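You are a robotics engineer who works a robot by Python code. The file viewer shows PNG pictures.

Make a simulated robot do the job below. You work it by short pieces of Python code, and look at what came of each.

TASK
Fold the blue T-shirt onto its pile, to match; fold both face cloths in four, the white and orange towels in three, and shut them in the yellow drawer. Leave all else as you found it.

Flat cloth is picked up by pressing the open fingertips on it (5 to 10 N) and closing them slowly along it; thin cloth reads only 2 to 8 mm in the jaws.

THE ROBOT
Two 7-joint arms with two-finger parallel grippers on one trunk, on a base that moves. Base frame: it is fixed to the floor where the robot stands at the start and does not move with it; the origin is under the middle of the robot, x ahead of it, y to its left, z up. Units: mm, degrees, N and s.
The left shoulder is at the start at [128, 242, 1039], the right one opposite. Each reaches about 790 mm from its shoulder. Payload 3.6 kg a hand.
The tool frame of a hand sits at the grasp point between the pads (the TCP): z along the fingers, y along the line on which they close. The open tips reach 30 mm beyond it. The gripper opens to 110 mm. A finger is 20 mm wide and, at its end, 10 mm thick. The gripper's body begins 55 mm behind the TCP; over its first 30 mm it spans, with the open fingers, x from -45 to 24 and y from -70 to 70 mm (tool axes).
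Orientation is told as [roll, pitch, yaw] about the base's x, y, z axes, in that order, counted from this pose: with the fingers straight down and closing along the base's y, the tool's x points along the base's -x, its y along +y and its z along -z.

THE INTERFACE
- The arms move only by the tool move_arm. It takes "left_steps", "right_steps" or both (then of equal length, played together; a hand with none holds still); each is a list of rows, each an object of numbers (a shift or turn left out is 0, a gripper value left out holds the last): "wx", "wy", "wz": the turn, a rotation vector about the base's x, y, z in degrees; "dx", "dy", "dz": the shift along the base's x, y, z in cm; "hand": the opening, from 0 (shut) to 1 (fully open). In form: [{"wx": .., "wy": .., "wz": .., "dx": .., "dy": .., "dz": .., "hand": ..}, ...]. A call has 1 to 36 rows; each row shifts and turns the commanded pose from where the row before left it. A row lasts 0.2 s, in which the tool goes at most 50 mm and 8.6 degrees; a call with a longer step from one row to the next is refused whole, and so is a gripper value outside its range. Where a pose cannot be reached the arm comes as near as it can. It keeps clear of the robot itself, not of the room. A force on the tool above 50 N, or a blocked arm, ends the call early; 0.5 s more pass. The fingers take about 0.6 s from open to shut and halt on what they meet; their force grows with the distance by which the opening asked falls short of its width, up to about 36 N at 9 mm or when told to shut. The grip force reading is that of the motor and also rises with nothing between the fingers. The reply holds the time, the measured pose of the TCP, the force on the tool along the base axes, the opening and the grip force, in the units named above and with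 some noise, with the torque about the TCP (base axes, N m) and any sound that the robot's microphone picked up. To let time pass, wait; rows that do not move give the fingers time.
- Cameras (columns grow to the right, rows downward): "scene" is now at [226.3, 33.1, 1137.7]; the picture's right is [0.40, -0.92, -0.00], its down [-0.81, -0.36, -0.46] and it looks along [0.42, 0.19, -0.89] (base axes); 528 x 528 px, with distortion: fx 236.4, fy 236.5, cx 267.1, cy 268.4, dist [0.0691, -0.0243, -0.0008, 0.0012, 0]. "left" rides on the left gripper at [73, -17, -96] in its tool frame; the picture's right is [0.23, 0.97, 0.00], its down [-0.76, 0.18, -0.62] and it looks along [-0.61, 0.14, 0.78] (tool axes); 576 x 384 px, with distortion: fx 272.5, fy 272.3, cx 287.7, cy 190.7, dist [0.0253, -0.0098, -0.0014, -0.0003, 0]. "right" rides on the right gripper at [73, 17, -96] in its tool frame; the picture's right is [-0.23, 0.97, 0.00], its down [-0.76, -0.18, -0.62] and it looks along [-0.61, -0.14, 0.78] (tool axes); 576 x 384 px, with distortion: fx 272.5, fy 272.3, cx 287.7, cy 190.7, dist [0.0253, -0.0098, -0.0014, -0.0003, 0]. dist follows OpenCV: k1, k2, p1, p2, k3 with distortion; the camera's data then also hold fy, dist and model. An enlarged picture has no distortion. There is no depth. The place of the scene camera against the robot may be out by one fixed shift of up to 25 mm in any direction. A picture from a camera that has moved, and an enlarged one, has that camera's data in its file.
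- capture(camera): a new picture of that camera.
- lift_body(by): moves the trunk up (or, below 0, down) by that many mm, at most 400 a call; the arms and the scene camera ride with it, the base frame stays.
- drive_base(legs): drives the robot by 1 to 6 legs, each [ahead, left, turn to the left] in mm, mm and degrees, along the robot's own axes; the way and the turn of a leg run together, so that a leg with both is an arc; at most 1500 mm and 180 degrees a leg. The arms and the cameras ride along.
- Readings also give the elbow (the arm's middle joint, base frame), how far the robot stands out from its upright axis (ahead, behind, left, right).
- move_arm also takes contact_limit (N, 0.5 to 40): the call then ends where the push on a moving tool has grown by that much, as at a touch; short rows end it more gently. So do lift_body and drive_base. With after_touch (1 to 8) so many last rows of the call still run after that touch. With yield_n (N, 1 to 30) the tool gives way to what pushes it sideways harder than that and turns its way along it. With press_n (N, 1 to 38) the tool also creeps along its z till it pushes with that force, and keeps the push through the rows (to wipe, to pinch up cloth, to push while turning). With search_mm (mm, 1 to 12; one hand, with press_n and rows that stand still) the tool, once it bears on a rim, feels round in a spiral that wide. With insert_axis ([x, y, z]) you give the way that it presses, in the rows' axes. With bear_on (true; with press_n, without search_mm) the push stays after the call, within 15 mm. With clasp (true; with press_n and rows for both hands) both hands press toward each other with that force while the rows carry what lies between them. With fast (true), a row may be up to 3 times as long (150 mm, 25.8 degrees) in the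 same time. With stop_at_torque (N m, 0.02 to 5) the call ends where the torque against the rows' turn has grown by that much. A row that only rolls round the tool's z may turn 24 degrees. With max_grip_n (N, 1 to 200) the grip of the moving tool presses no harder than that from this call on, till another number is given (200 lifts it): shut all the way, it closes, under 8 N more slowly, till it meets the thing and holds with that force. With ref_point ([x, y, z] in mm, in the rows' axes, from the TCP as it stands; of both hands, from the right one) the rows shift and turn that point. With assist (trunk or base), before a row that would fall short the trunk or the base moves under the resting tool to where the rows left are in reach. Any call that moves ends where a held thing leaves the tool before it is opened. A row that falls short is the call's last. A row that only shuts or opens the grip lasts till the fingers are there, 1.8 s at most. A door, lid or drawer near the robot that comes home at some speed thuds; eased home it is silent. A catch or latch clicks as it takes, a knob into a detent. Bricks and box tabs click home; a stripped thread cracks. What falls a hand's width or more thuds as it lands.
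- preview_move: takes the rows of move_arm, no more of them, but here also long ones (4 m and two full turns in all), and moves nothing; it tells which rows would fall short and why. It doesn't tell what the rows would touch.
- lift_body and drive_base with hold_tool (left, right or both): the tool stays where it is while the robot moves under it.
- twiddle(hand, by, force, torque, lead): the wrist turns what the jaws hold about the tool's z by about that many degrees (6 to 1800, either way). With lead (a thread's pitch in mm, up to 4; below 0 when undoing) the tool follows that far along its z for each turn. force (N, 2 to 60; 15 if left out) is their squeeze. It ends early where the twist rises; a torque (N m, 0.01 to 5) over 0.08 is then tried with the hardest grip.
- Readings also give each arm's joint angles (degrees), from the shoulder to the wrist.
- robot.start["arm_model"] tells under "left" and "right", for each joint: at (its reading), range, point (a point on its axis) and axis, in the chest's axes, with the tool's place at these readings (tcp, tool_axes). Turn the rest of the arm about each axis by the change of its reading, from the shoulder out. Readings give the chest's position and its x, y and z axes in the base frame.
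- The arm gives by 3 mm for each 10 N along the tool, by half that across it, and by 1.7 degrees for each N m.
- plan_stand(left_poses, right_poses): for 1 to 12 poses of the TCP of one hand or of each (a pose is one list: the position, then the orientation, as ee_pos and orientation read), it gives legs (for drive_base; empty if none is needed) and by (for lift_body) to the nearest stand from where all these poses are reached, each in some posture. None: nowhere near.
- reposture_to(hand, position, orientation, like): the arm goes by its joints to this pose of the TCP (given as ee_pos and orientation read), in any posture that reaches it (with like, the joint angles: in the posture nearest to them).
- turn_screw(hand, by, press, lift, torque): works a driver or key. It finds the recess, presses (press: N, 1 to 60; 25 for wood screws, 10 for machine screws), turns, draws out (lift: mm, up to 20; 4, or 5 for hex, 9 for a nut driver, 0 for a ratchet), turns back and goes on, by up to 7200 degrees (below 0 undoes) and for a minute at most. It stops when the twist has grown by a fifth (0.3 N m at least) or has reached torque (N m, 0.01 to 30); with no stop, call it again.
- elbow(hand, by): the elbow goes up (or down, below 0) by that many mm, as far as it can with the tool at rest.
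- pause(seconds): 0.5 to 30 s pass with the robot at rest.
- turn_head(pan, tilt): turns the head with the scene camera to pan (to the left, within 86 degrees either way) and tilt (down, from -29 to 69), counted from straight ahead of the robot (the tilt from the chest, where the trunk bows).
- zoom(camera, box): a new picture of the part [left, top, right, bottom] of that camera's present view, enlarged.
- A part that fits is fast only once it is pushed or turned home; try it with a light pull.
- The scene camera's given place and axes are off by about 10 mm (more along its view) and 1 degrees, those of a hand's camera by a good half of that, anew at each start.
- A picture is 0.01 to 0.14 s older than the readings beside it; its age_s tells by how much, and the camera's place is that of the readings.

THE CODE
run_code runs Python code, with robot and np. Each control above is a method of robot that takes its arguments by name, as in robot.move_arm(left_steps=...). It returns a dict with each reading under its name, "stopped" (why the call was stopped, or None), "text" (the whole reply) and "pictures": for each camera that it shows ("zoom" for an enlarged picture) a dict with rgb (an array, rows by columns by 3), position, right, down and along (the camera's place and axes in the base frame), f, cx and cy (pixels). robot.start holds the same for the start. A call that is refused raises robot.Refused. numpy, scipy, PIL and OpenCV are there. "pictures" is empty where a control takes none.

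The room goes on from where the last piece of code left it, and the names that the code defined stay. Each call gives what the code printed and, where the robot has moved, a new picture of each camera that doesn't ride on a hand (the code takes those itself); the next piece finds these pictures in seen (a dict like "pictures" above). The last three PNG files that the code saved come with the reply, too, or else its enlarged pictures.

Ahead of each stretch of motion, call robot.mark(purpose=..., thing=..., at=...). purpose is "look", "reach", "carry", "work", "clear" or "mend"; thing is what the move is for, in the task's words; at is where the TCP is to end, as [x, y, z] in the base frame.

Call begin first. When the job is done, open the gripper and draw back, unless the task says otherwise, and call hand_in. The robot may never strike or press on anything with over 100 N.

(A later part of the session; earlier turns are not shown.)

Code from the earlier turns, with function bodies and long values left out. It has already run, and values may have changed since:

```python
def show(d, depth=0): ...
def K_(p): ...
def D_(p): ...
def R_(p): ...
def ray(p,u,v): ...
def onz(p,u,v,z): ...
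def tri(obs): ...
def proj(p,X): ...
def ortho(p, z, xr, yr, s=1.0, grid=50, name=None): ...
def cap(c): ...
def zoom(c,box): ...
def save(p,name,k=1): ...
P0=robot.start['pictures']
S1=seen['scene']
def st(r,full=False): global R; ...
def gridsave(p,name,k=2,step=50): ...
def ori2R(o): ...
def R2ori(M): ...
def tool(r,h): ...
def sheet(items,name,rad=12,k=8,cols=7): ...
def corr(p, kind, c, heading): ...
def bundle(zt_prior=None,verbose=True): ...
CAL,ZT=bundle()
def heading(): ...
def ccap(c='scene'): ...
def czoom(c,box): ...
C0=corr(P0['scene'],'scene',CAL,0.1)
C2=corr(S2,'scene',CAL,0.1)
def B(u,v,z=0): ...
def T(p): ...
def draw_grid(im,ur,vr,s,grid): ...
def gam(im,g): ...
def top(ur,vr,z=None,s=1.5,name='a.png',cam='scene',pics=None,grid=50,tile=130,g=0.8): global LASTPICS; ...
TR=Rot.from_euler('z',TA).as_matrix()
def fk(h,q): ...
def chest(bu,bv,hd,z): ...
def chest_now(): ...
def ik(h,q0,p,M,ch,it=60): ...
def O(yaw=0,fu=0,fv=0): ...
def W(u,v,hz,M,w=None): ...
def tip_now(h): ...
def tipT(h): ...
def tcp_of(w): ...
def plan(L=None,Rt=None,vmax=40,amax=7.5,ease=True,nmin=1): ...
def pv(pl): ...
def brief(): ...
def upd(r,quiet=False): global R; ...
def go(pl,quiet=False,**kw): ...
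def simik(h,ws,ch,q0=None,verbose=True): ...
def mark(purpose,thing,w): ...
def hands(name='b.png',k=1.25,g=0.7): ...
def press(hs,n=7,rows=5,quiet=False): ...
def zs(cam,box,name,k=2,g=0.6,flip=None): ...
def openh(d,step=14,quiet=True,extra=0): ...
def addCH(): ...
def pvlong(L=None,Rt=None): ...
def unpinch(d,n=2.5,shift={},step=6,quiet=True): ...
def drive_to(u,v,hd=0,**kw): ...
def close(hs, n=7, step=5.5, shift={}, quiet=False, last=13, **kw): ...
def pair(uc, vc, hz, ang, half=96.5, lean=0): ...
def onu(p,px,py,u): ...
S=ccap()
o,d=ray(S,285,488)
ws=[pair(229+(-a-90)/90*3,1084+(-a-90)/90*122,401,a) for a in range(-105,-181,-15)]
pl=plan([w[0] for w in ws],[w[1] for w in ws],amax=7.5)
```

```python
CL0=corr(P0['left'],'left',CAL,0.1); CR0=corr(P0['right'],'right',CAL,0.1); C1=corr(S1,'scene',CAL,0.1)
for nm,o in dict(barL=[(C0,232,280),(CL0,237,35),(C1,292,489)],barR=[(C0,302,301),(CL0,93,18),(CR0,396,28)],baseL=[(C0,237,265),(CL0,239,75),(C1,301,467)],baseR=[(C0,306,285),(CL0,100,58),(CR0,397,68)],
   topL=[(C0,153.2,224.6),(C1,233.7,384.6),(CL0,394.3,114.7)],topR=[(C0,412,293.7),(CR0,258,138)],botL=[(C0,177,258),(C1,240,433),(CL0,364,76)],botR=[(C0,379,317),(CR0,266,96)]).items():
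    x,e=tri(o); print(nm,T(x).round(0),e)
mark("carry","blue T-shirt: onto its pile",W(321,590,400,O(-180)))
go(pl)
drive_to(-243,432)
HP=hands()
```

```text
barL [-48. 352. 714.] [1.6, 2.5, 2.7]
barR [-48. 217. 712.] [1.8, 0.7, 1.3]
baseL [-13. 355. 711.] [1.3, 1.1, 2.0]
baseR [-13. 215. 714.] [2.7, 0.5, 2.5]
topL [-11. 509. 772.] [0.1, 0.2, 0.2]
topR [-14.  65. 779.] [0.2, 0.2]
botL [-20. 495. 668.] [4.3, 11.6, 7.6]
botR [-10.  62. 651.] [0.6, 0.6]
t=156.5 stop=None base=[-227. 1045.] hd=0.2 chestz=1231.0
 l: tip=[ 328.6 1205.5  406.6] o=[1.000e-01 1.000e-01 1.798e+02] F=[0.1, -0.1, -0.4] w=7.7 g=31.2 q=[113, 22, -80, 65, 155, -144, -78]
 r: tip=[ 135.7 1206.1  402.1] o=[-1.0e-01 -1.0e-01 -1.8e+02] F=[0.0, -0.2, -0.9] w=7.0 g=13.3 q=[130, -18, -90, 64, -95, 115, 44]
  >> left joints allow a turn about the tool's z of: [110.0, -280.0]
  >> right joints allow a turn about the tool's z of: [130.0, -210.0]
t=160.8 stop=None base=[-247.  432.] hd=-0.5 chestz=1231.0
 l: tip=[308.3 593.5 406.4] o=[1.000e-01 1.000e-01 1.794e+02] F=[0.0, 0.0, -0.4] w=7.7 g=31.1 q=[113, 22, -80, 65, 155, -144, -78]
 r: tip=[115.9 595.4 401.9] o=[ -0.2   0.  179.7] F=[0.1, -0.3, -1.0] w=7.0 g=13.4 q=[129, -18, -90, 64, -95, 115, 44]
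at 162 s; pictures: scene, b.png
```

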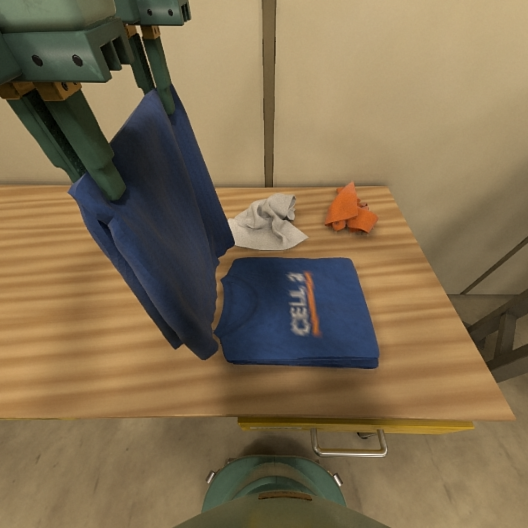

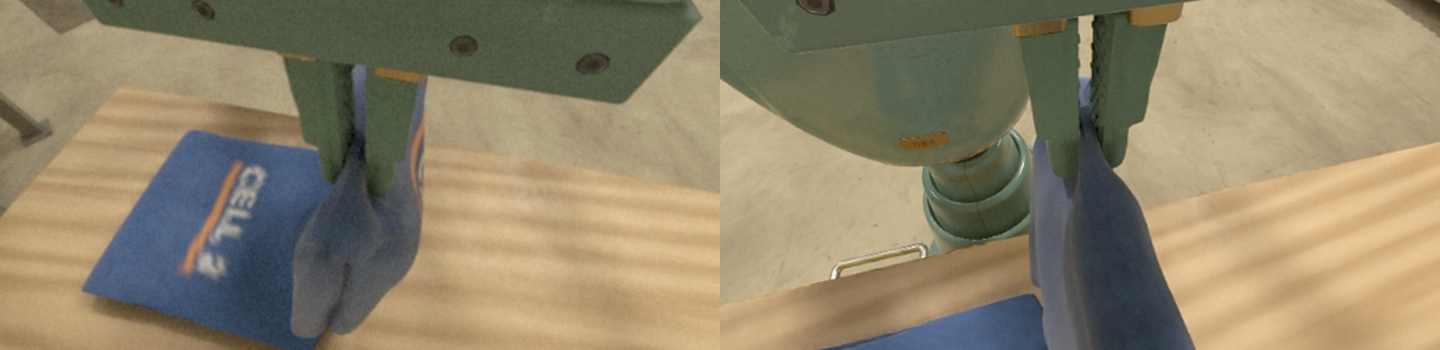

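```python
PILE=top((0,450),(150,700),z=ZT+39,s=2,name='a.png'); PILEPICS=LASTPICS
top((380,780),(80,680),z=ZT+10,s=2,name='c.png'); TOWPICS=LASTPICS
def pair2(uc,vc,hz,lean=0,half=96.5):
    M=O(-180,0,lean); return W(uc+half,vc,hz+5,M),W(uc-half,vc,hz,M)
pvlong(*zip(*[pair2(223,590,385),pair2(223,500,305,8),pair2(223,425,232,16)]))
```

```text
every row is in reach
at 162 s; pictures: scene, a.png, c.png
```

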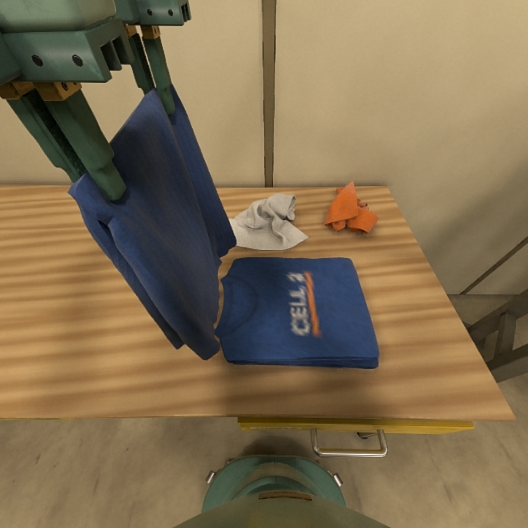

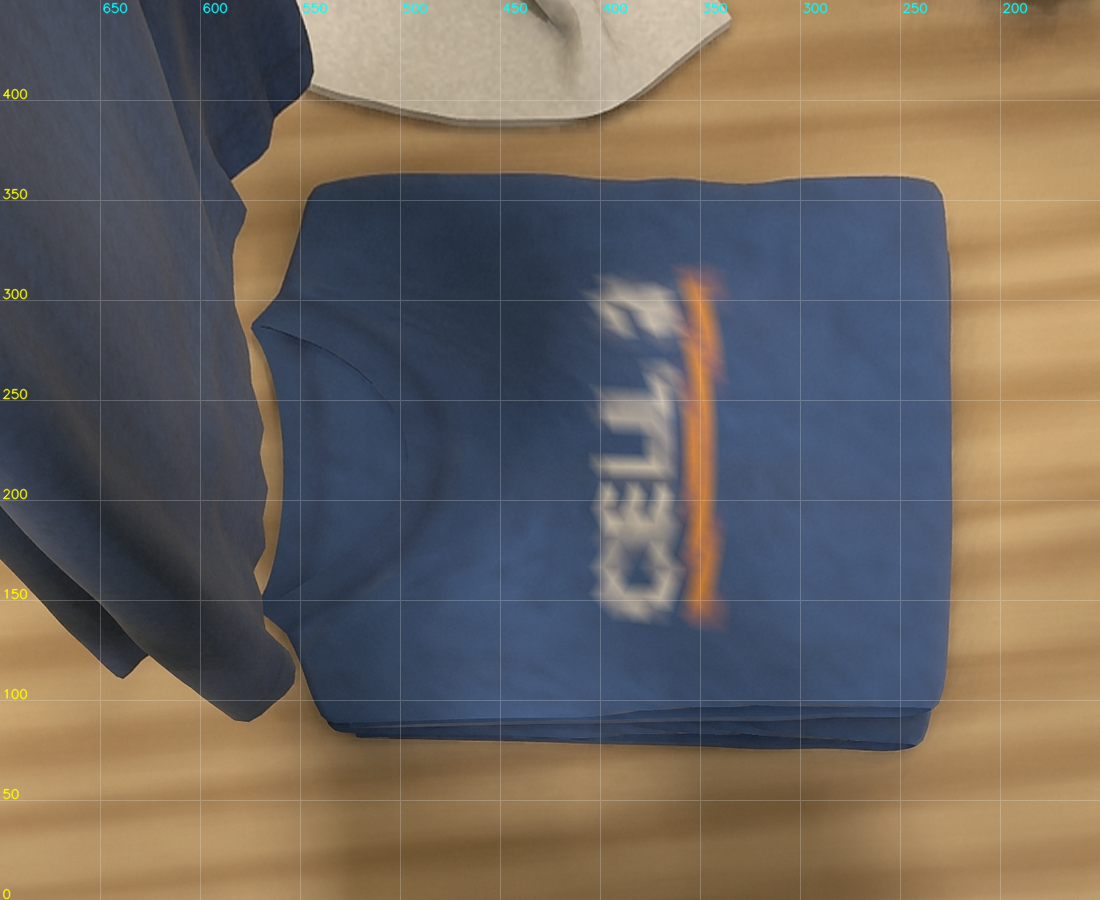

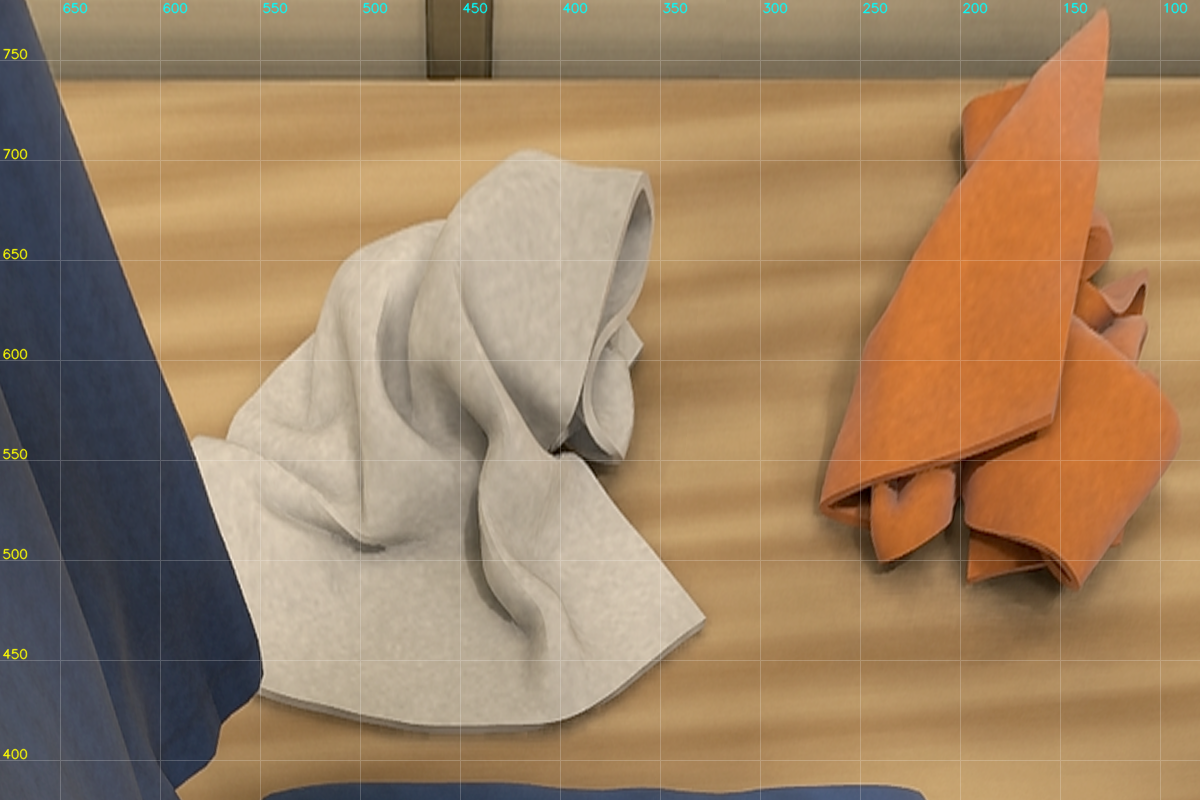

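```python
zs('scene',[60,80,340,380],'a.png',k=2.2); zs('scene',[150,210,310,370],'b.png',k=2);
```

```text
at 162 s; pictures: a.png, b.png
```

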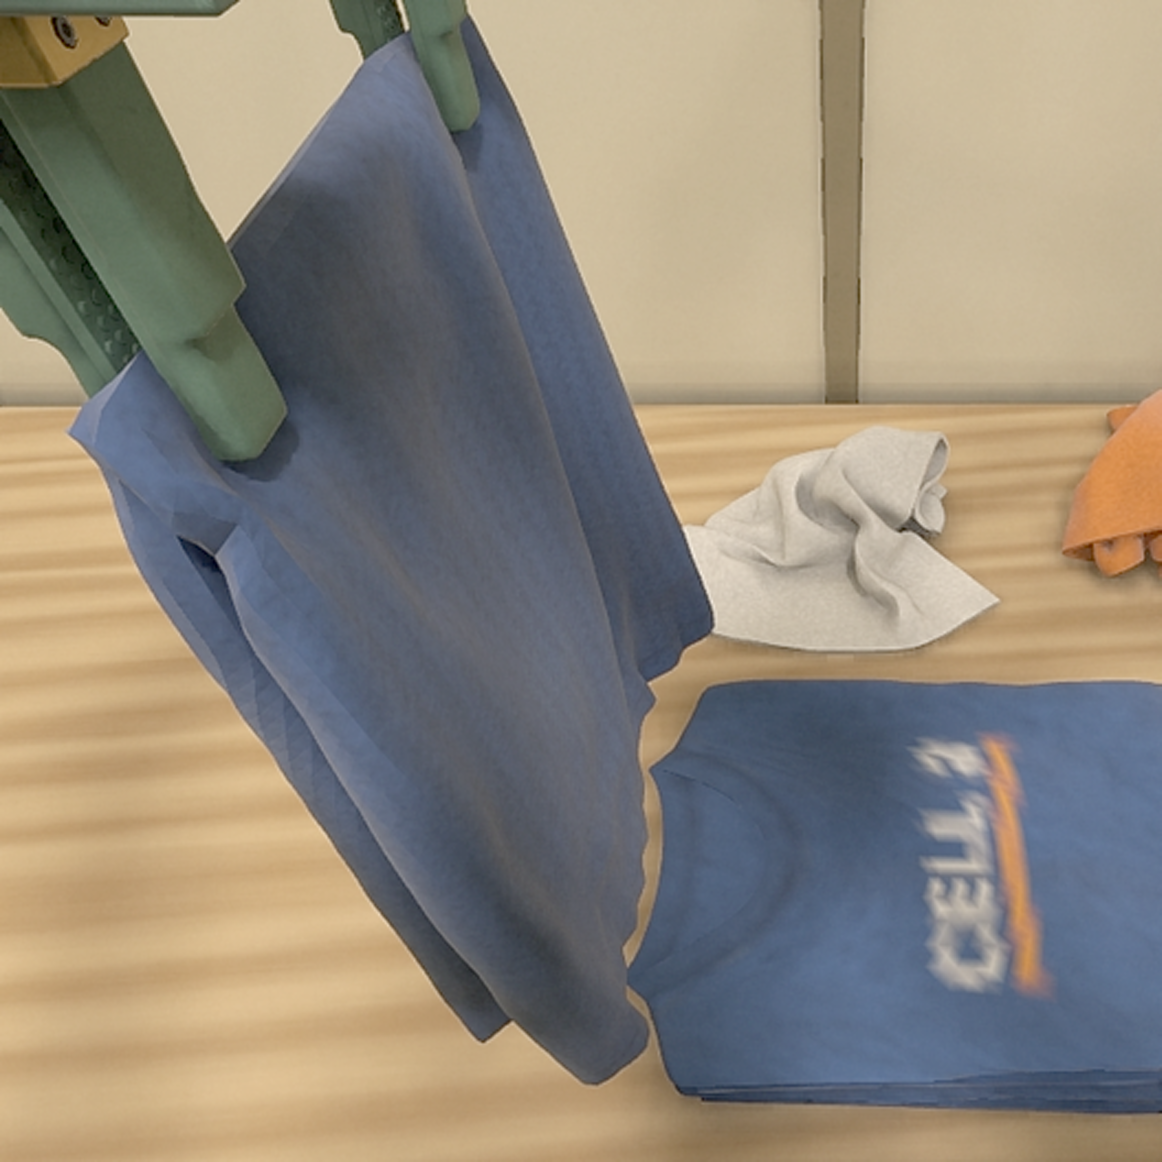

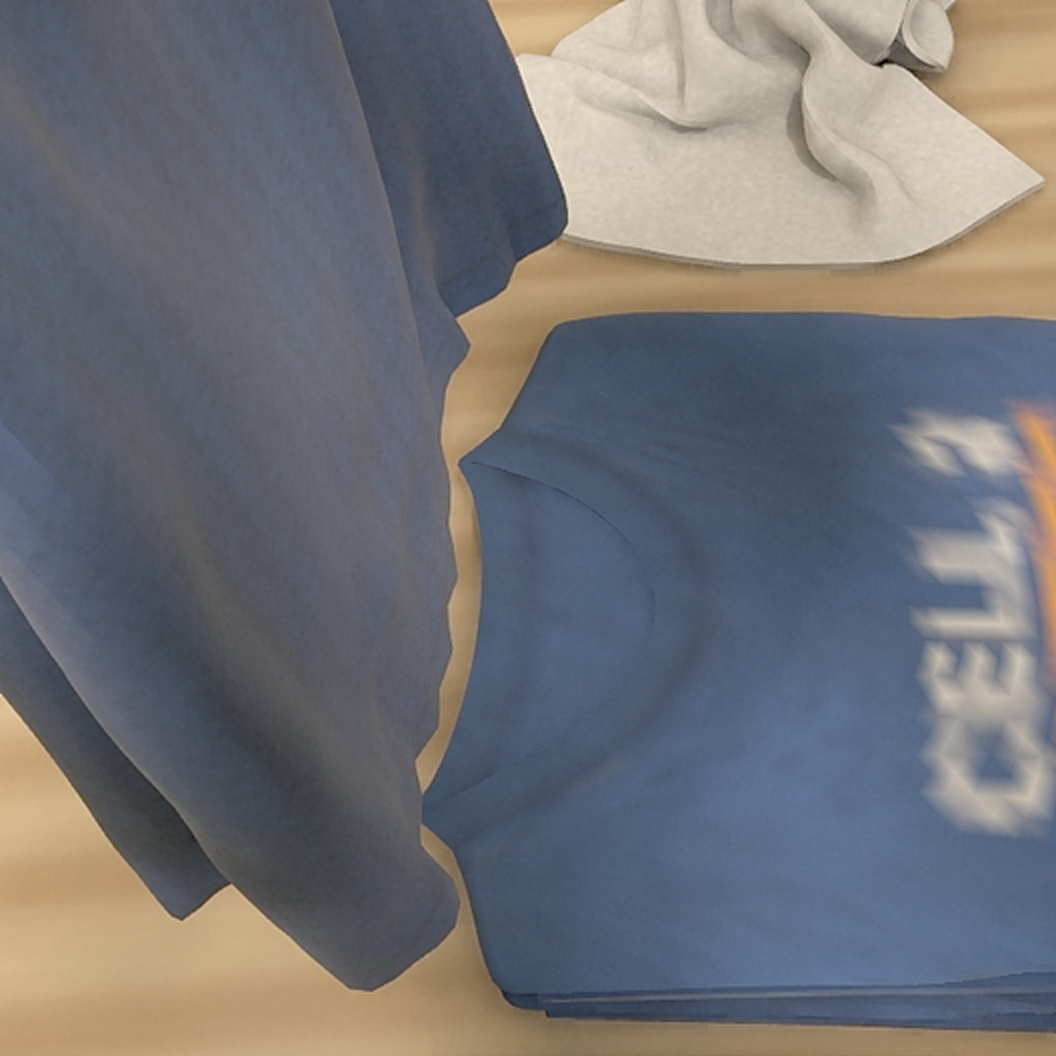

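```python
a=pair2(222,608,398); go(plan([a[0]],[a[1]],vmax=15),quiet=True)
upd(robot.lift_body(by=-60),quiet=True); addCH()
ws=[pair2(224,560,303,3),pair2(224,490,256,9),pair2(224,425,205,16)]
pl=plan([w[0] for w in ws],[w[1] for w in ws],vmax=25); pv(pl)
go(pl)
HP=hands()
zs('scene',[100,130,420,450],'a.png',k=2);
```

```text
(1171.9, 9.24870479102892) [660.0, 310.0, 420.0, 310.0]
rows 11 every row is in reach
t=168.7 stop=None base=[-247.  433.] hd=-0.5 chestz=1171.6
 l: tip=[320.7 423.7 209.1] o=[-1.600e+01  1.000e-01  1.797e+02] F=[-0.3, 0.2, 0.1] w=7.3 g=30.7 q=[106, -12, -92, 42, 137, -134, -78]
 r: tip=[128.3 424.1 204.1] o=[-1.6e+01  1.0e-01 -1.8e+02] F=[0.1, 0.1, -0.6] w=7.0 g=13.1 q=[116, 27, -98, 121, -100, 78, 70]
  >> left joints allow a turn about the tool's z of: [110.0, -270.0]
  >> right joints allow a turn about the tool's z of: [100.0, -240.0]
at 169 s; pictures: scene, b.png, a.png
```

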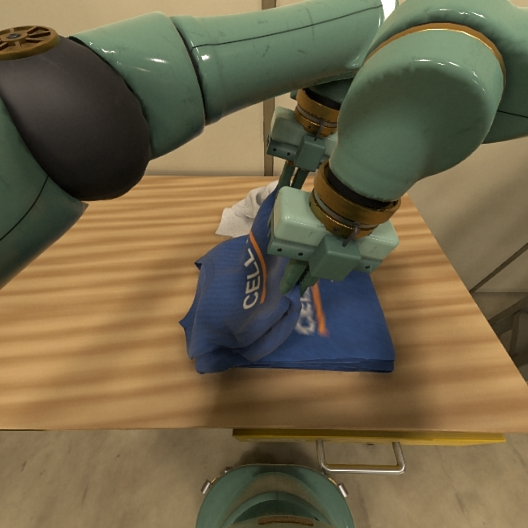

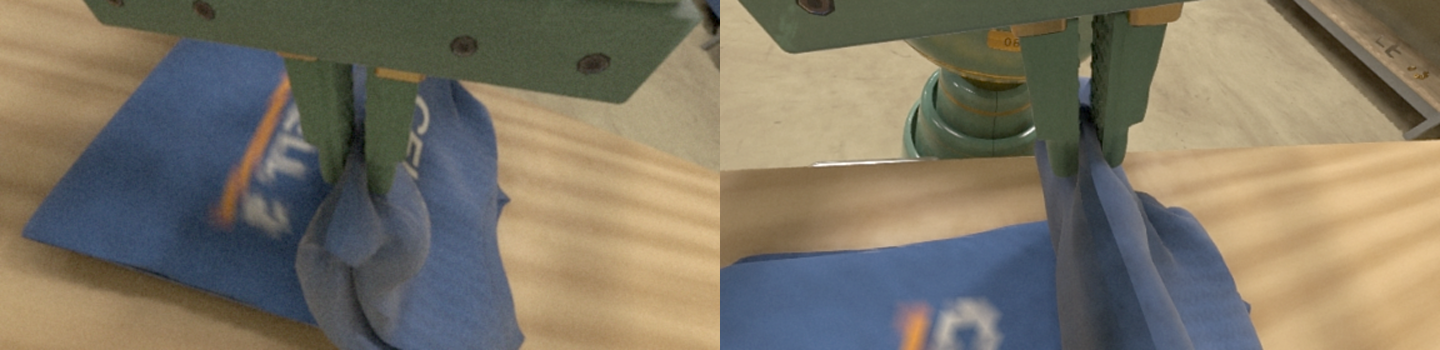

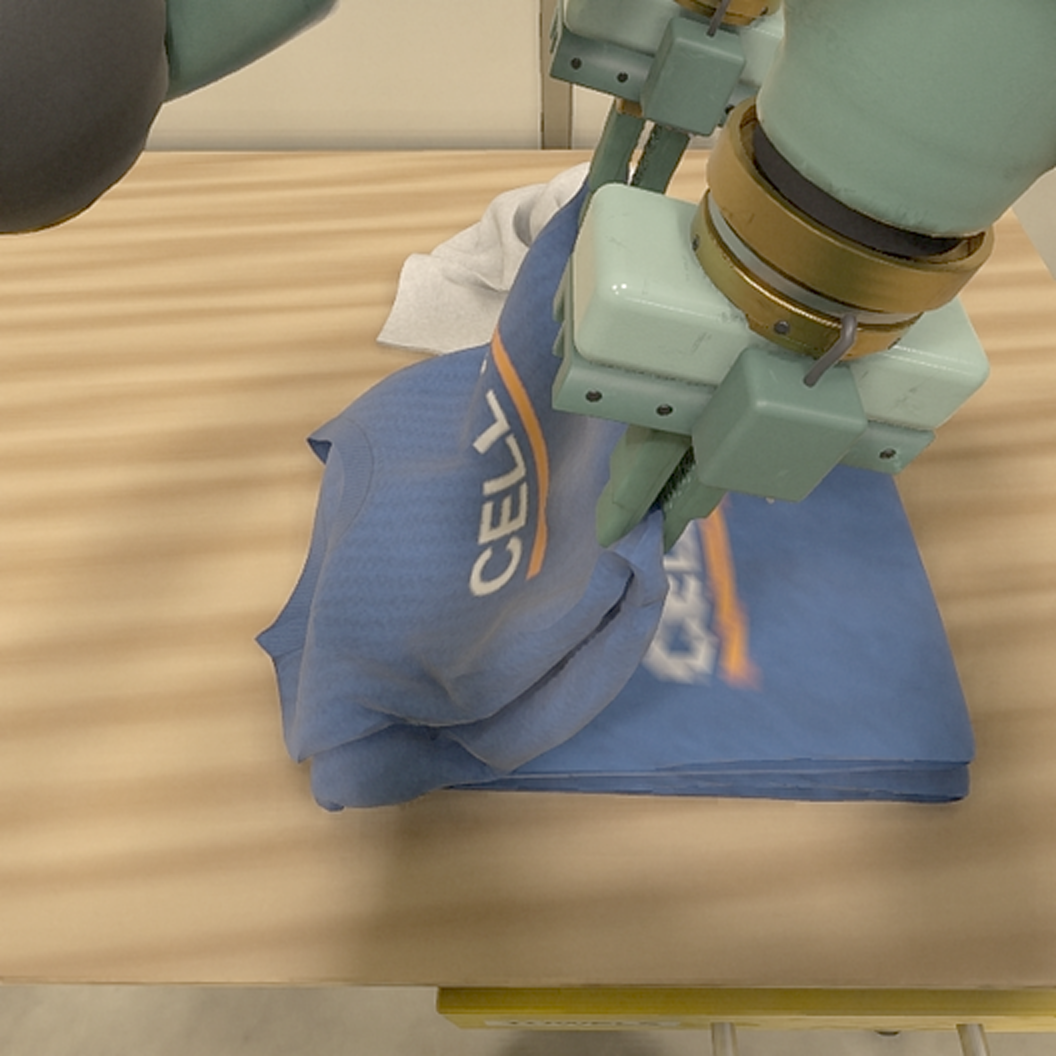

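```python
drive_to(-234,195,hold_tool='both')
ws=[pair2(224,350,150,22),pair2(224,285,95,28),pair2(224,258,72,31)]
pl=plan([w[0] for w in ws],[w[1] for w in ws],vmax=25); pv(pl)
go(pl)
HP=hands()
zs('scene',[0,150,320,470],'a.png',k=2);
top((0,450),(150,700),z=ZT+50,s=2,name='c.png');
```

```text
t=174.8 stop=None base=[-233.  199.] hd=-0.5 chestz=1171.7
 l: tip=[321.7 425.  209.2] o=[-15.8   0.2 179.6] F=[0.0, 0.0, 0.0] w=7.3 g=31.4 q=[106, 31, -91, 85, 136, -134, -79]
 r: tip=[128.4 426.1 204.2] o=[-1.570e+01 -1.000e-01  1.799e+02] F=[0.0, -0.1, -1.0] w=7.0 g=13.8 q=[114, -17, -95, 80, -99, 81, 73]
rows 10 every row is in reach
t=177.5 stop=None base=[-233.  199.] hd=-0.5 chestz=1171.7
 l: tip=[320.9 258.   76.7] o=[-31.1  -0.2 180. ] F=[0.2, 0.5, 0.3] w=7.3 g=30.5 q=[92, -8, -101, 49, 123, -132, -74]
 r: tip=[126.6 258.2  71.7] o=[-31.1   0.  179.9] F=[0.0, 0.4, -0.7] w=7.0 g=13.5 q=[94, 22, -107, 119, -124, 53, 88]
  >> left joints allow a turn about the tool's z of: [110.0, -260.0]
  >> right joints allow a turn about the tool's z of: [130.0, -350.0]
at 178 s; pictures: scene, b.png, a.png, c.png
```

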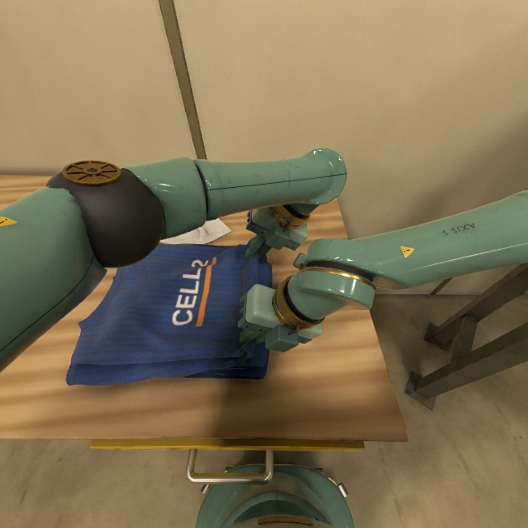

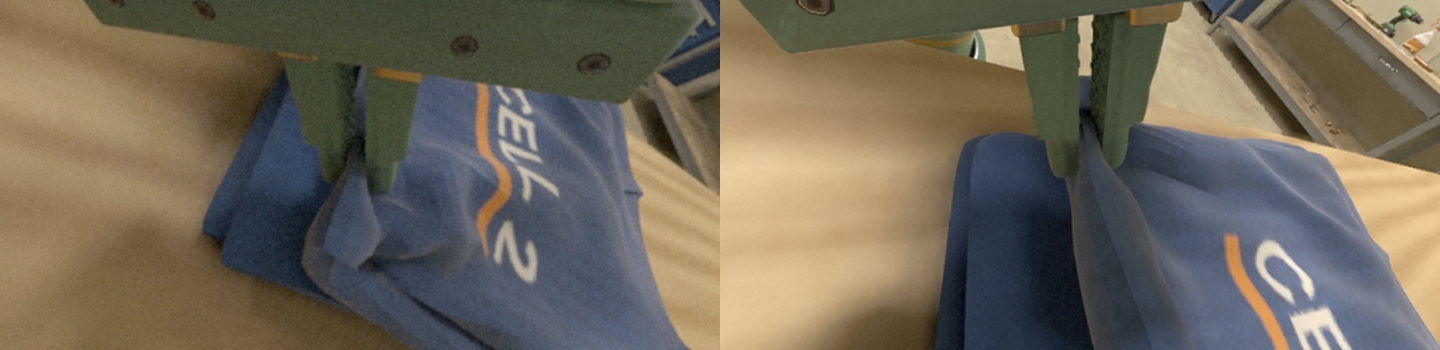

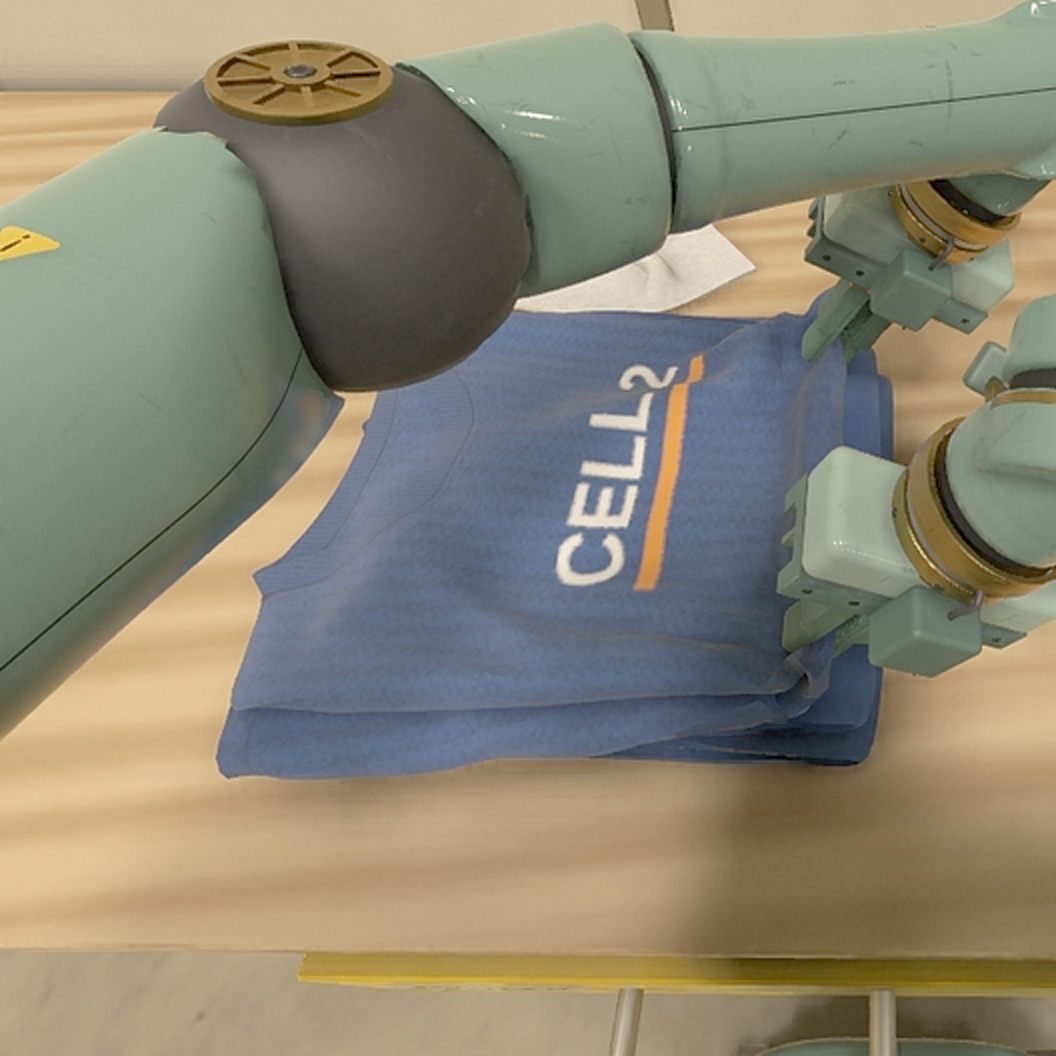

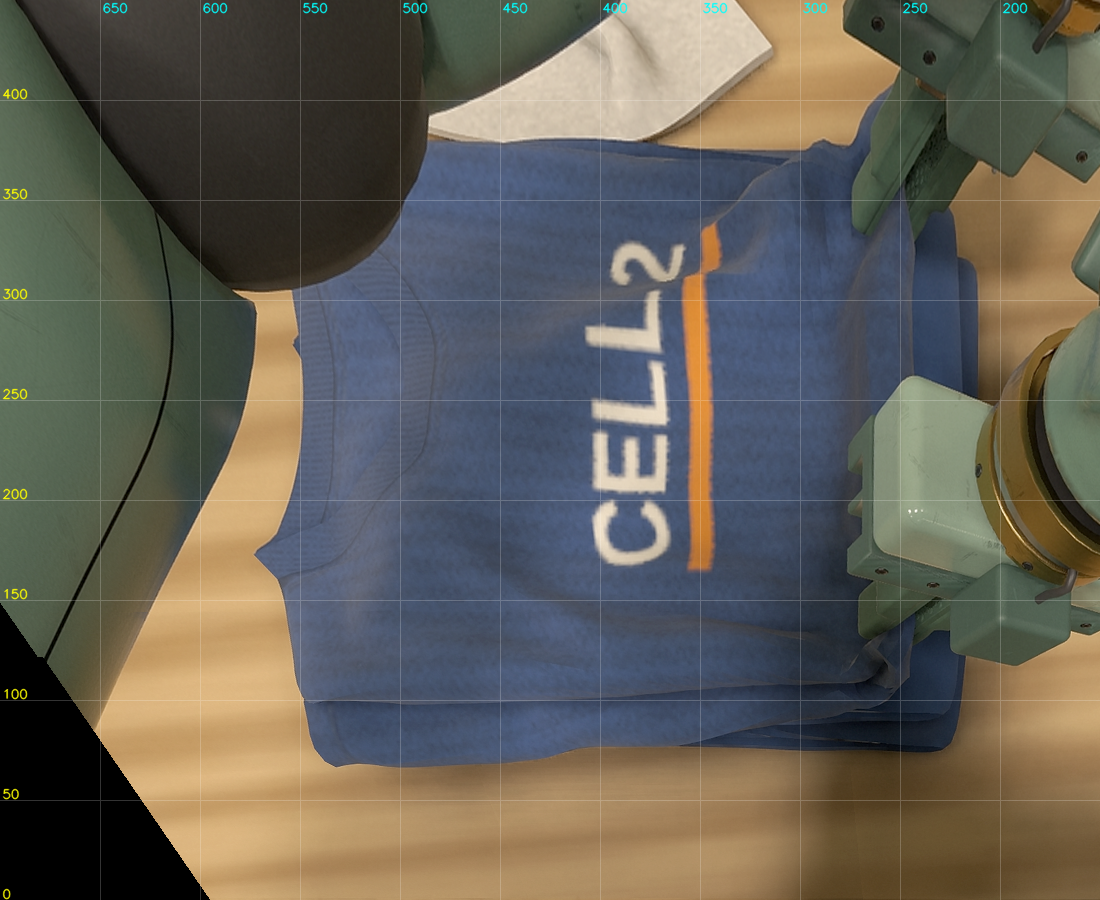

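```python
a=pair2(223,251,59,34); pl=plan([a[0]],[a[1]],vmax=12); pv(pl); go(pl)
mark("clear","blue T-shirt",W(130,215,140,O(-180,0,10)))
openh({'left':34,'right':34})
ws=[pair2(223,222,84,32),pair2(226,205,135,15)]
pl=plan([w[0] for w in ws],[w[1] for w in ws],vmax=25); pv(pl); go(pl)
zs('scene',[0,150,320,470],'a.png',k=2);
top((0,450),(150,700),z=ZT+55,s=2,name='c.png');
HP=hands()
```

```text
rows 2 every row is in reach
t=178.5 stop=None base=[-233.  199.] hd=-0.5 chestz=1171.7
 l: tip=[319.5 250.4  64.1] o=[ -33.7    0.  -180. ] F=[-0.2, 0.4, 0.4] w=7.3 g=31.0 q=[90, -12, -102, 43, 121, -132, -75]
 r: tip=[127.7 250.6  59.6] o=[-34.   -0.2 179.9] F=[-0.1, 0.4, -0.8] w=7.0 g=13.2 q=[92, 25, -107, 120, -125, 50, 87]
  >> left joints allow a turn about the tool's z of: [100.0, -260.0]
  >> right joints allow a turn about the tool's z of: [130.0, -340.0]
rows 5 every row is in reach
t=191.7 stop=None base=[-233.  199.] hd=-0.5 chestz=1172.4
 l: tip=[323.5 206.1 139.6] o=[-14.5   0.2 179.9] F=[-0.1, 0.0, 0.3] w=33.6 g=0.0 q=[97, -5, -90, 56, 126, -127, -75]
 r: tip=[129.9 205.9 134.7] o=[ -15.1   -0.2 -180. ] F=[0.0, -0.2, -0.6] w=34.3 g=0.0 q=[112, 21, -106, 122, -107, 69, 80]
  >> left joints allow a turn about the tool's z of: [110.0, -270.0]
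  >> right joints allow a turn about the tool's z of: [130.0, -250.0]
at 192 s; pictures: scene, a.png, c.png, b.png
```

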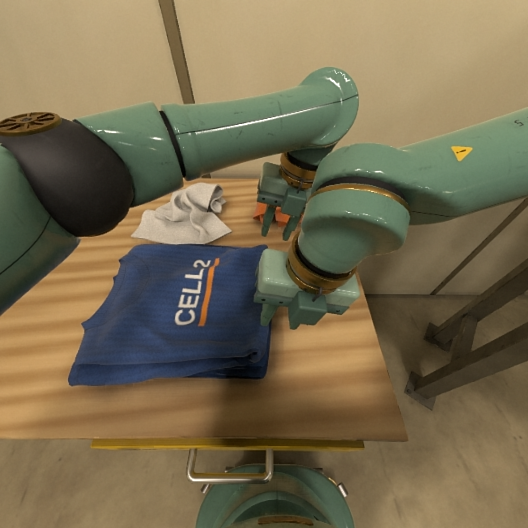

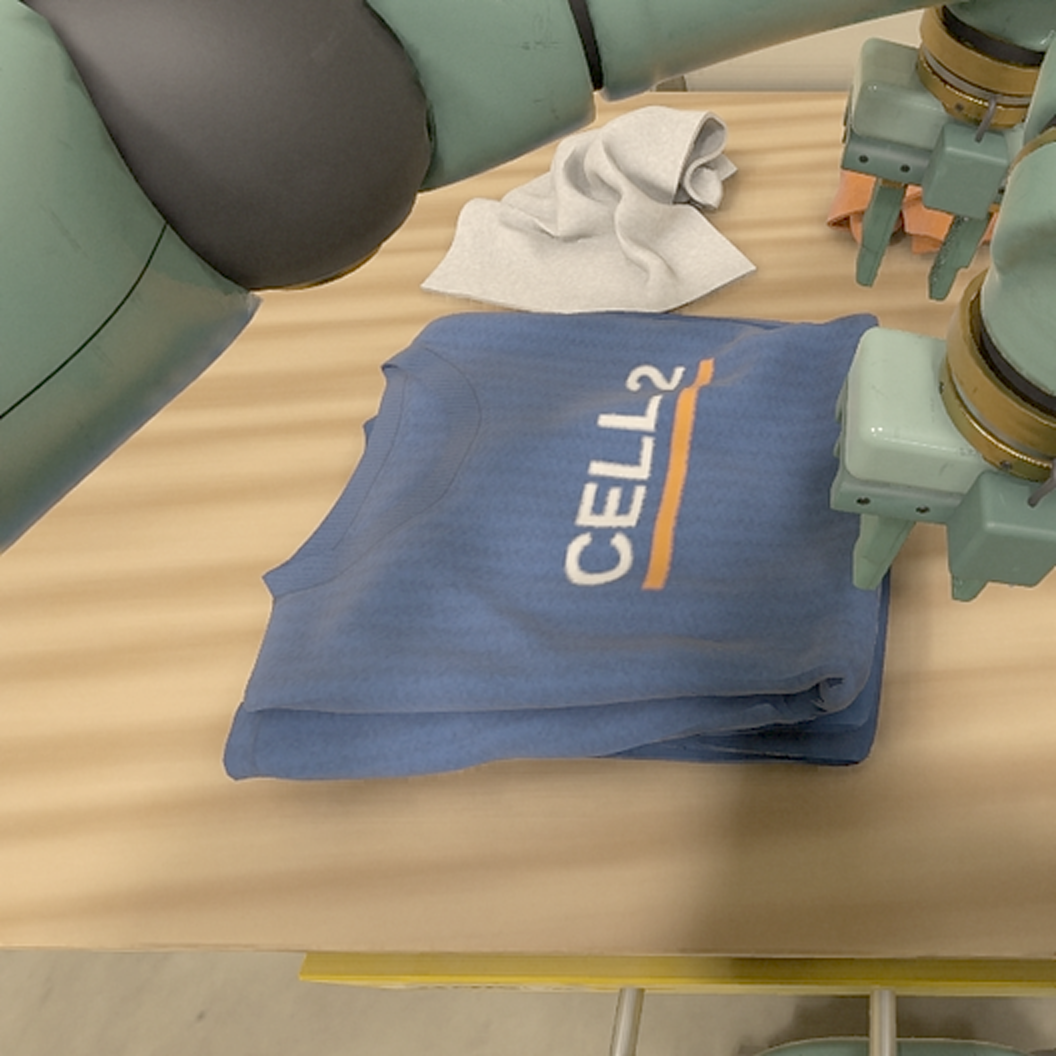

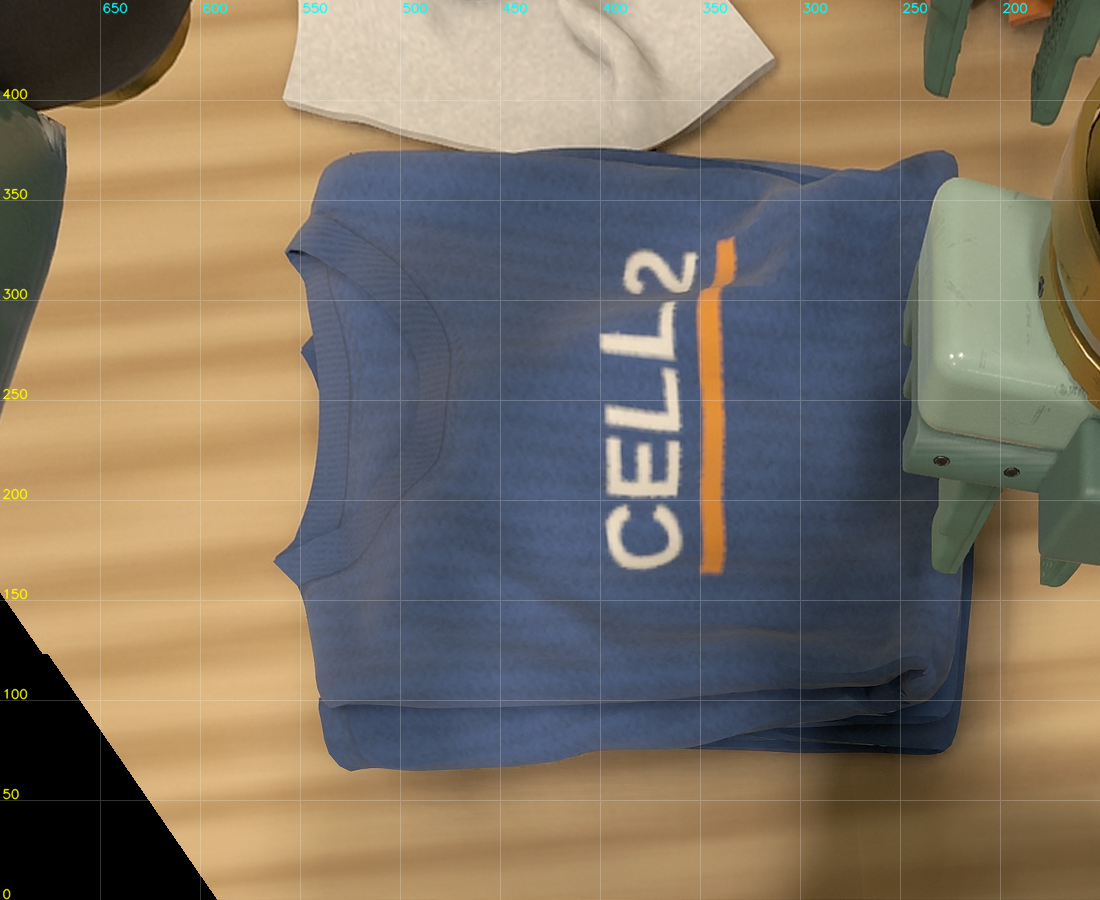

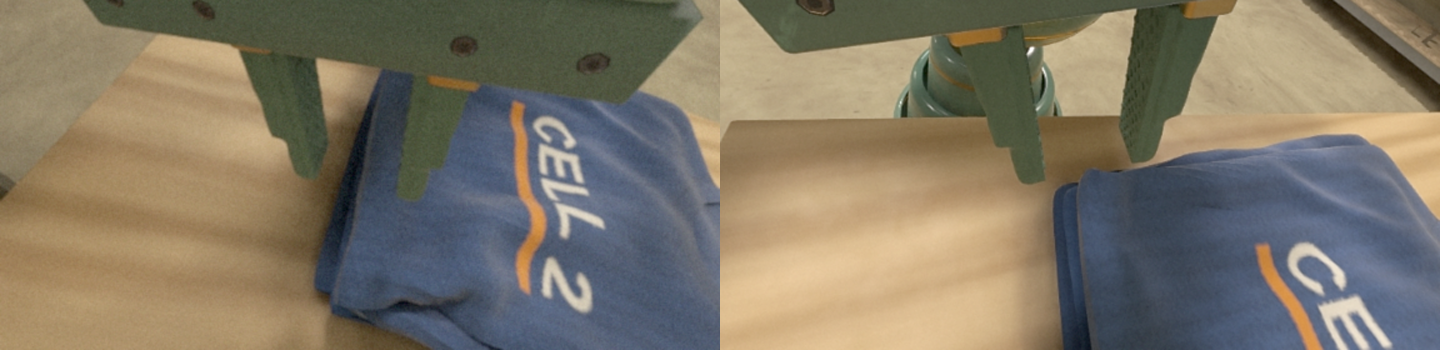

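```python
S=ccap(); HL,HR=HP
def hp(x,y,k=1.25):  # pixel of the flipped hand sheet -> (picture,u,v)
    i=int(x>=720); x-=720*i
    return (HP[i],575-((x+.5)/k-.5),279-((y+.5)/k-.5))
def zp(p,x,y,k=2,flip=False):
    H,Wd=p['rgb'].shape[:2]; u=(x+.5)/k-.5; v=(y+.5)/k-.5
    return (p,Wd-1-u,H-1-v) if flip else (p,u,v)
def TT(o):
    x,e=tri(o); t=T(x); t[2]-=ZT; return t.round(0),e
Z=czoom('scene',[0,150,320,470])
print('stroke near',TT([zp(Z,654,589),hp(518,103),hp(1261,245)]))
print('stroke far',TT([zp(Z,708,360),hp(524,292)]))
print('hem near corner',TT([zp(Z,236,779),hp(1360,137)]))
print('top near corner',TT([zp(Z,245,707),hp(1370,145)]))
print('fold far corner',TT([zp(Z,876,317),hp(333,310)]))
zs('right',[0,60,330,280],'a.png'); zs('left',[0,0,360,240],'b.png'); zs('scene',[60,300,280,400],'c.png',k=2.5);
```

```text
stroke near (array([161., 344.,  56.]), [2.2, 3.8, 5.0])
stroke far (array([328., 336.,  58.]), [0.5, 0.5])
hem near corner (array([ 70., 530.,  56.]), [5.5, 5.5])
top near corner (array([ 91., 523.,  68.]), [4.4, 4.4])
fold far corner (array([368., 222.,  58.]), [1.5, 1.5])
at 192 s; pictures: a.png, b.png, c.png
```

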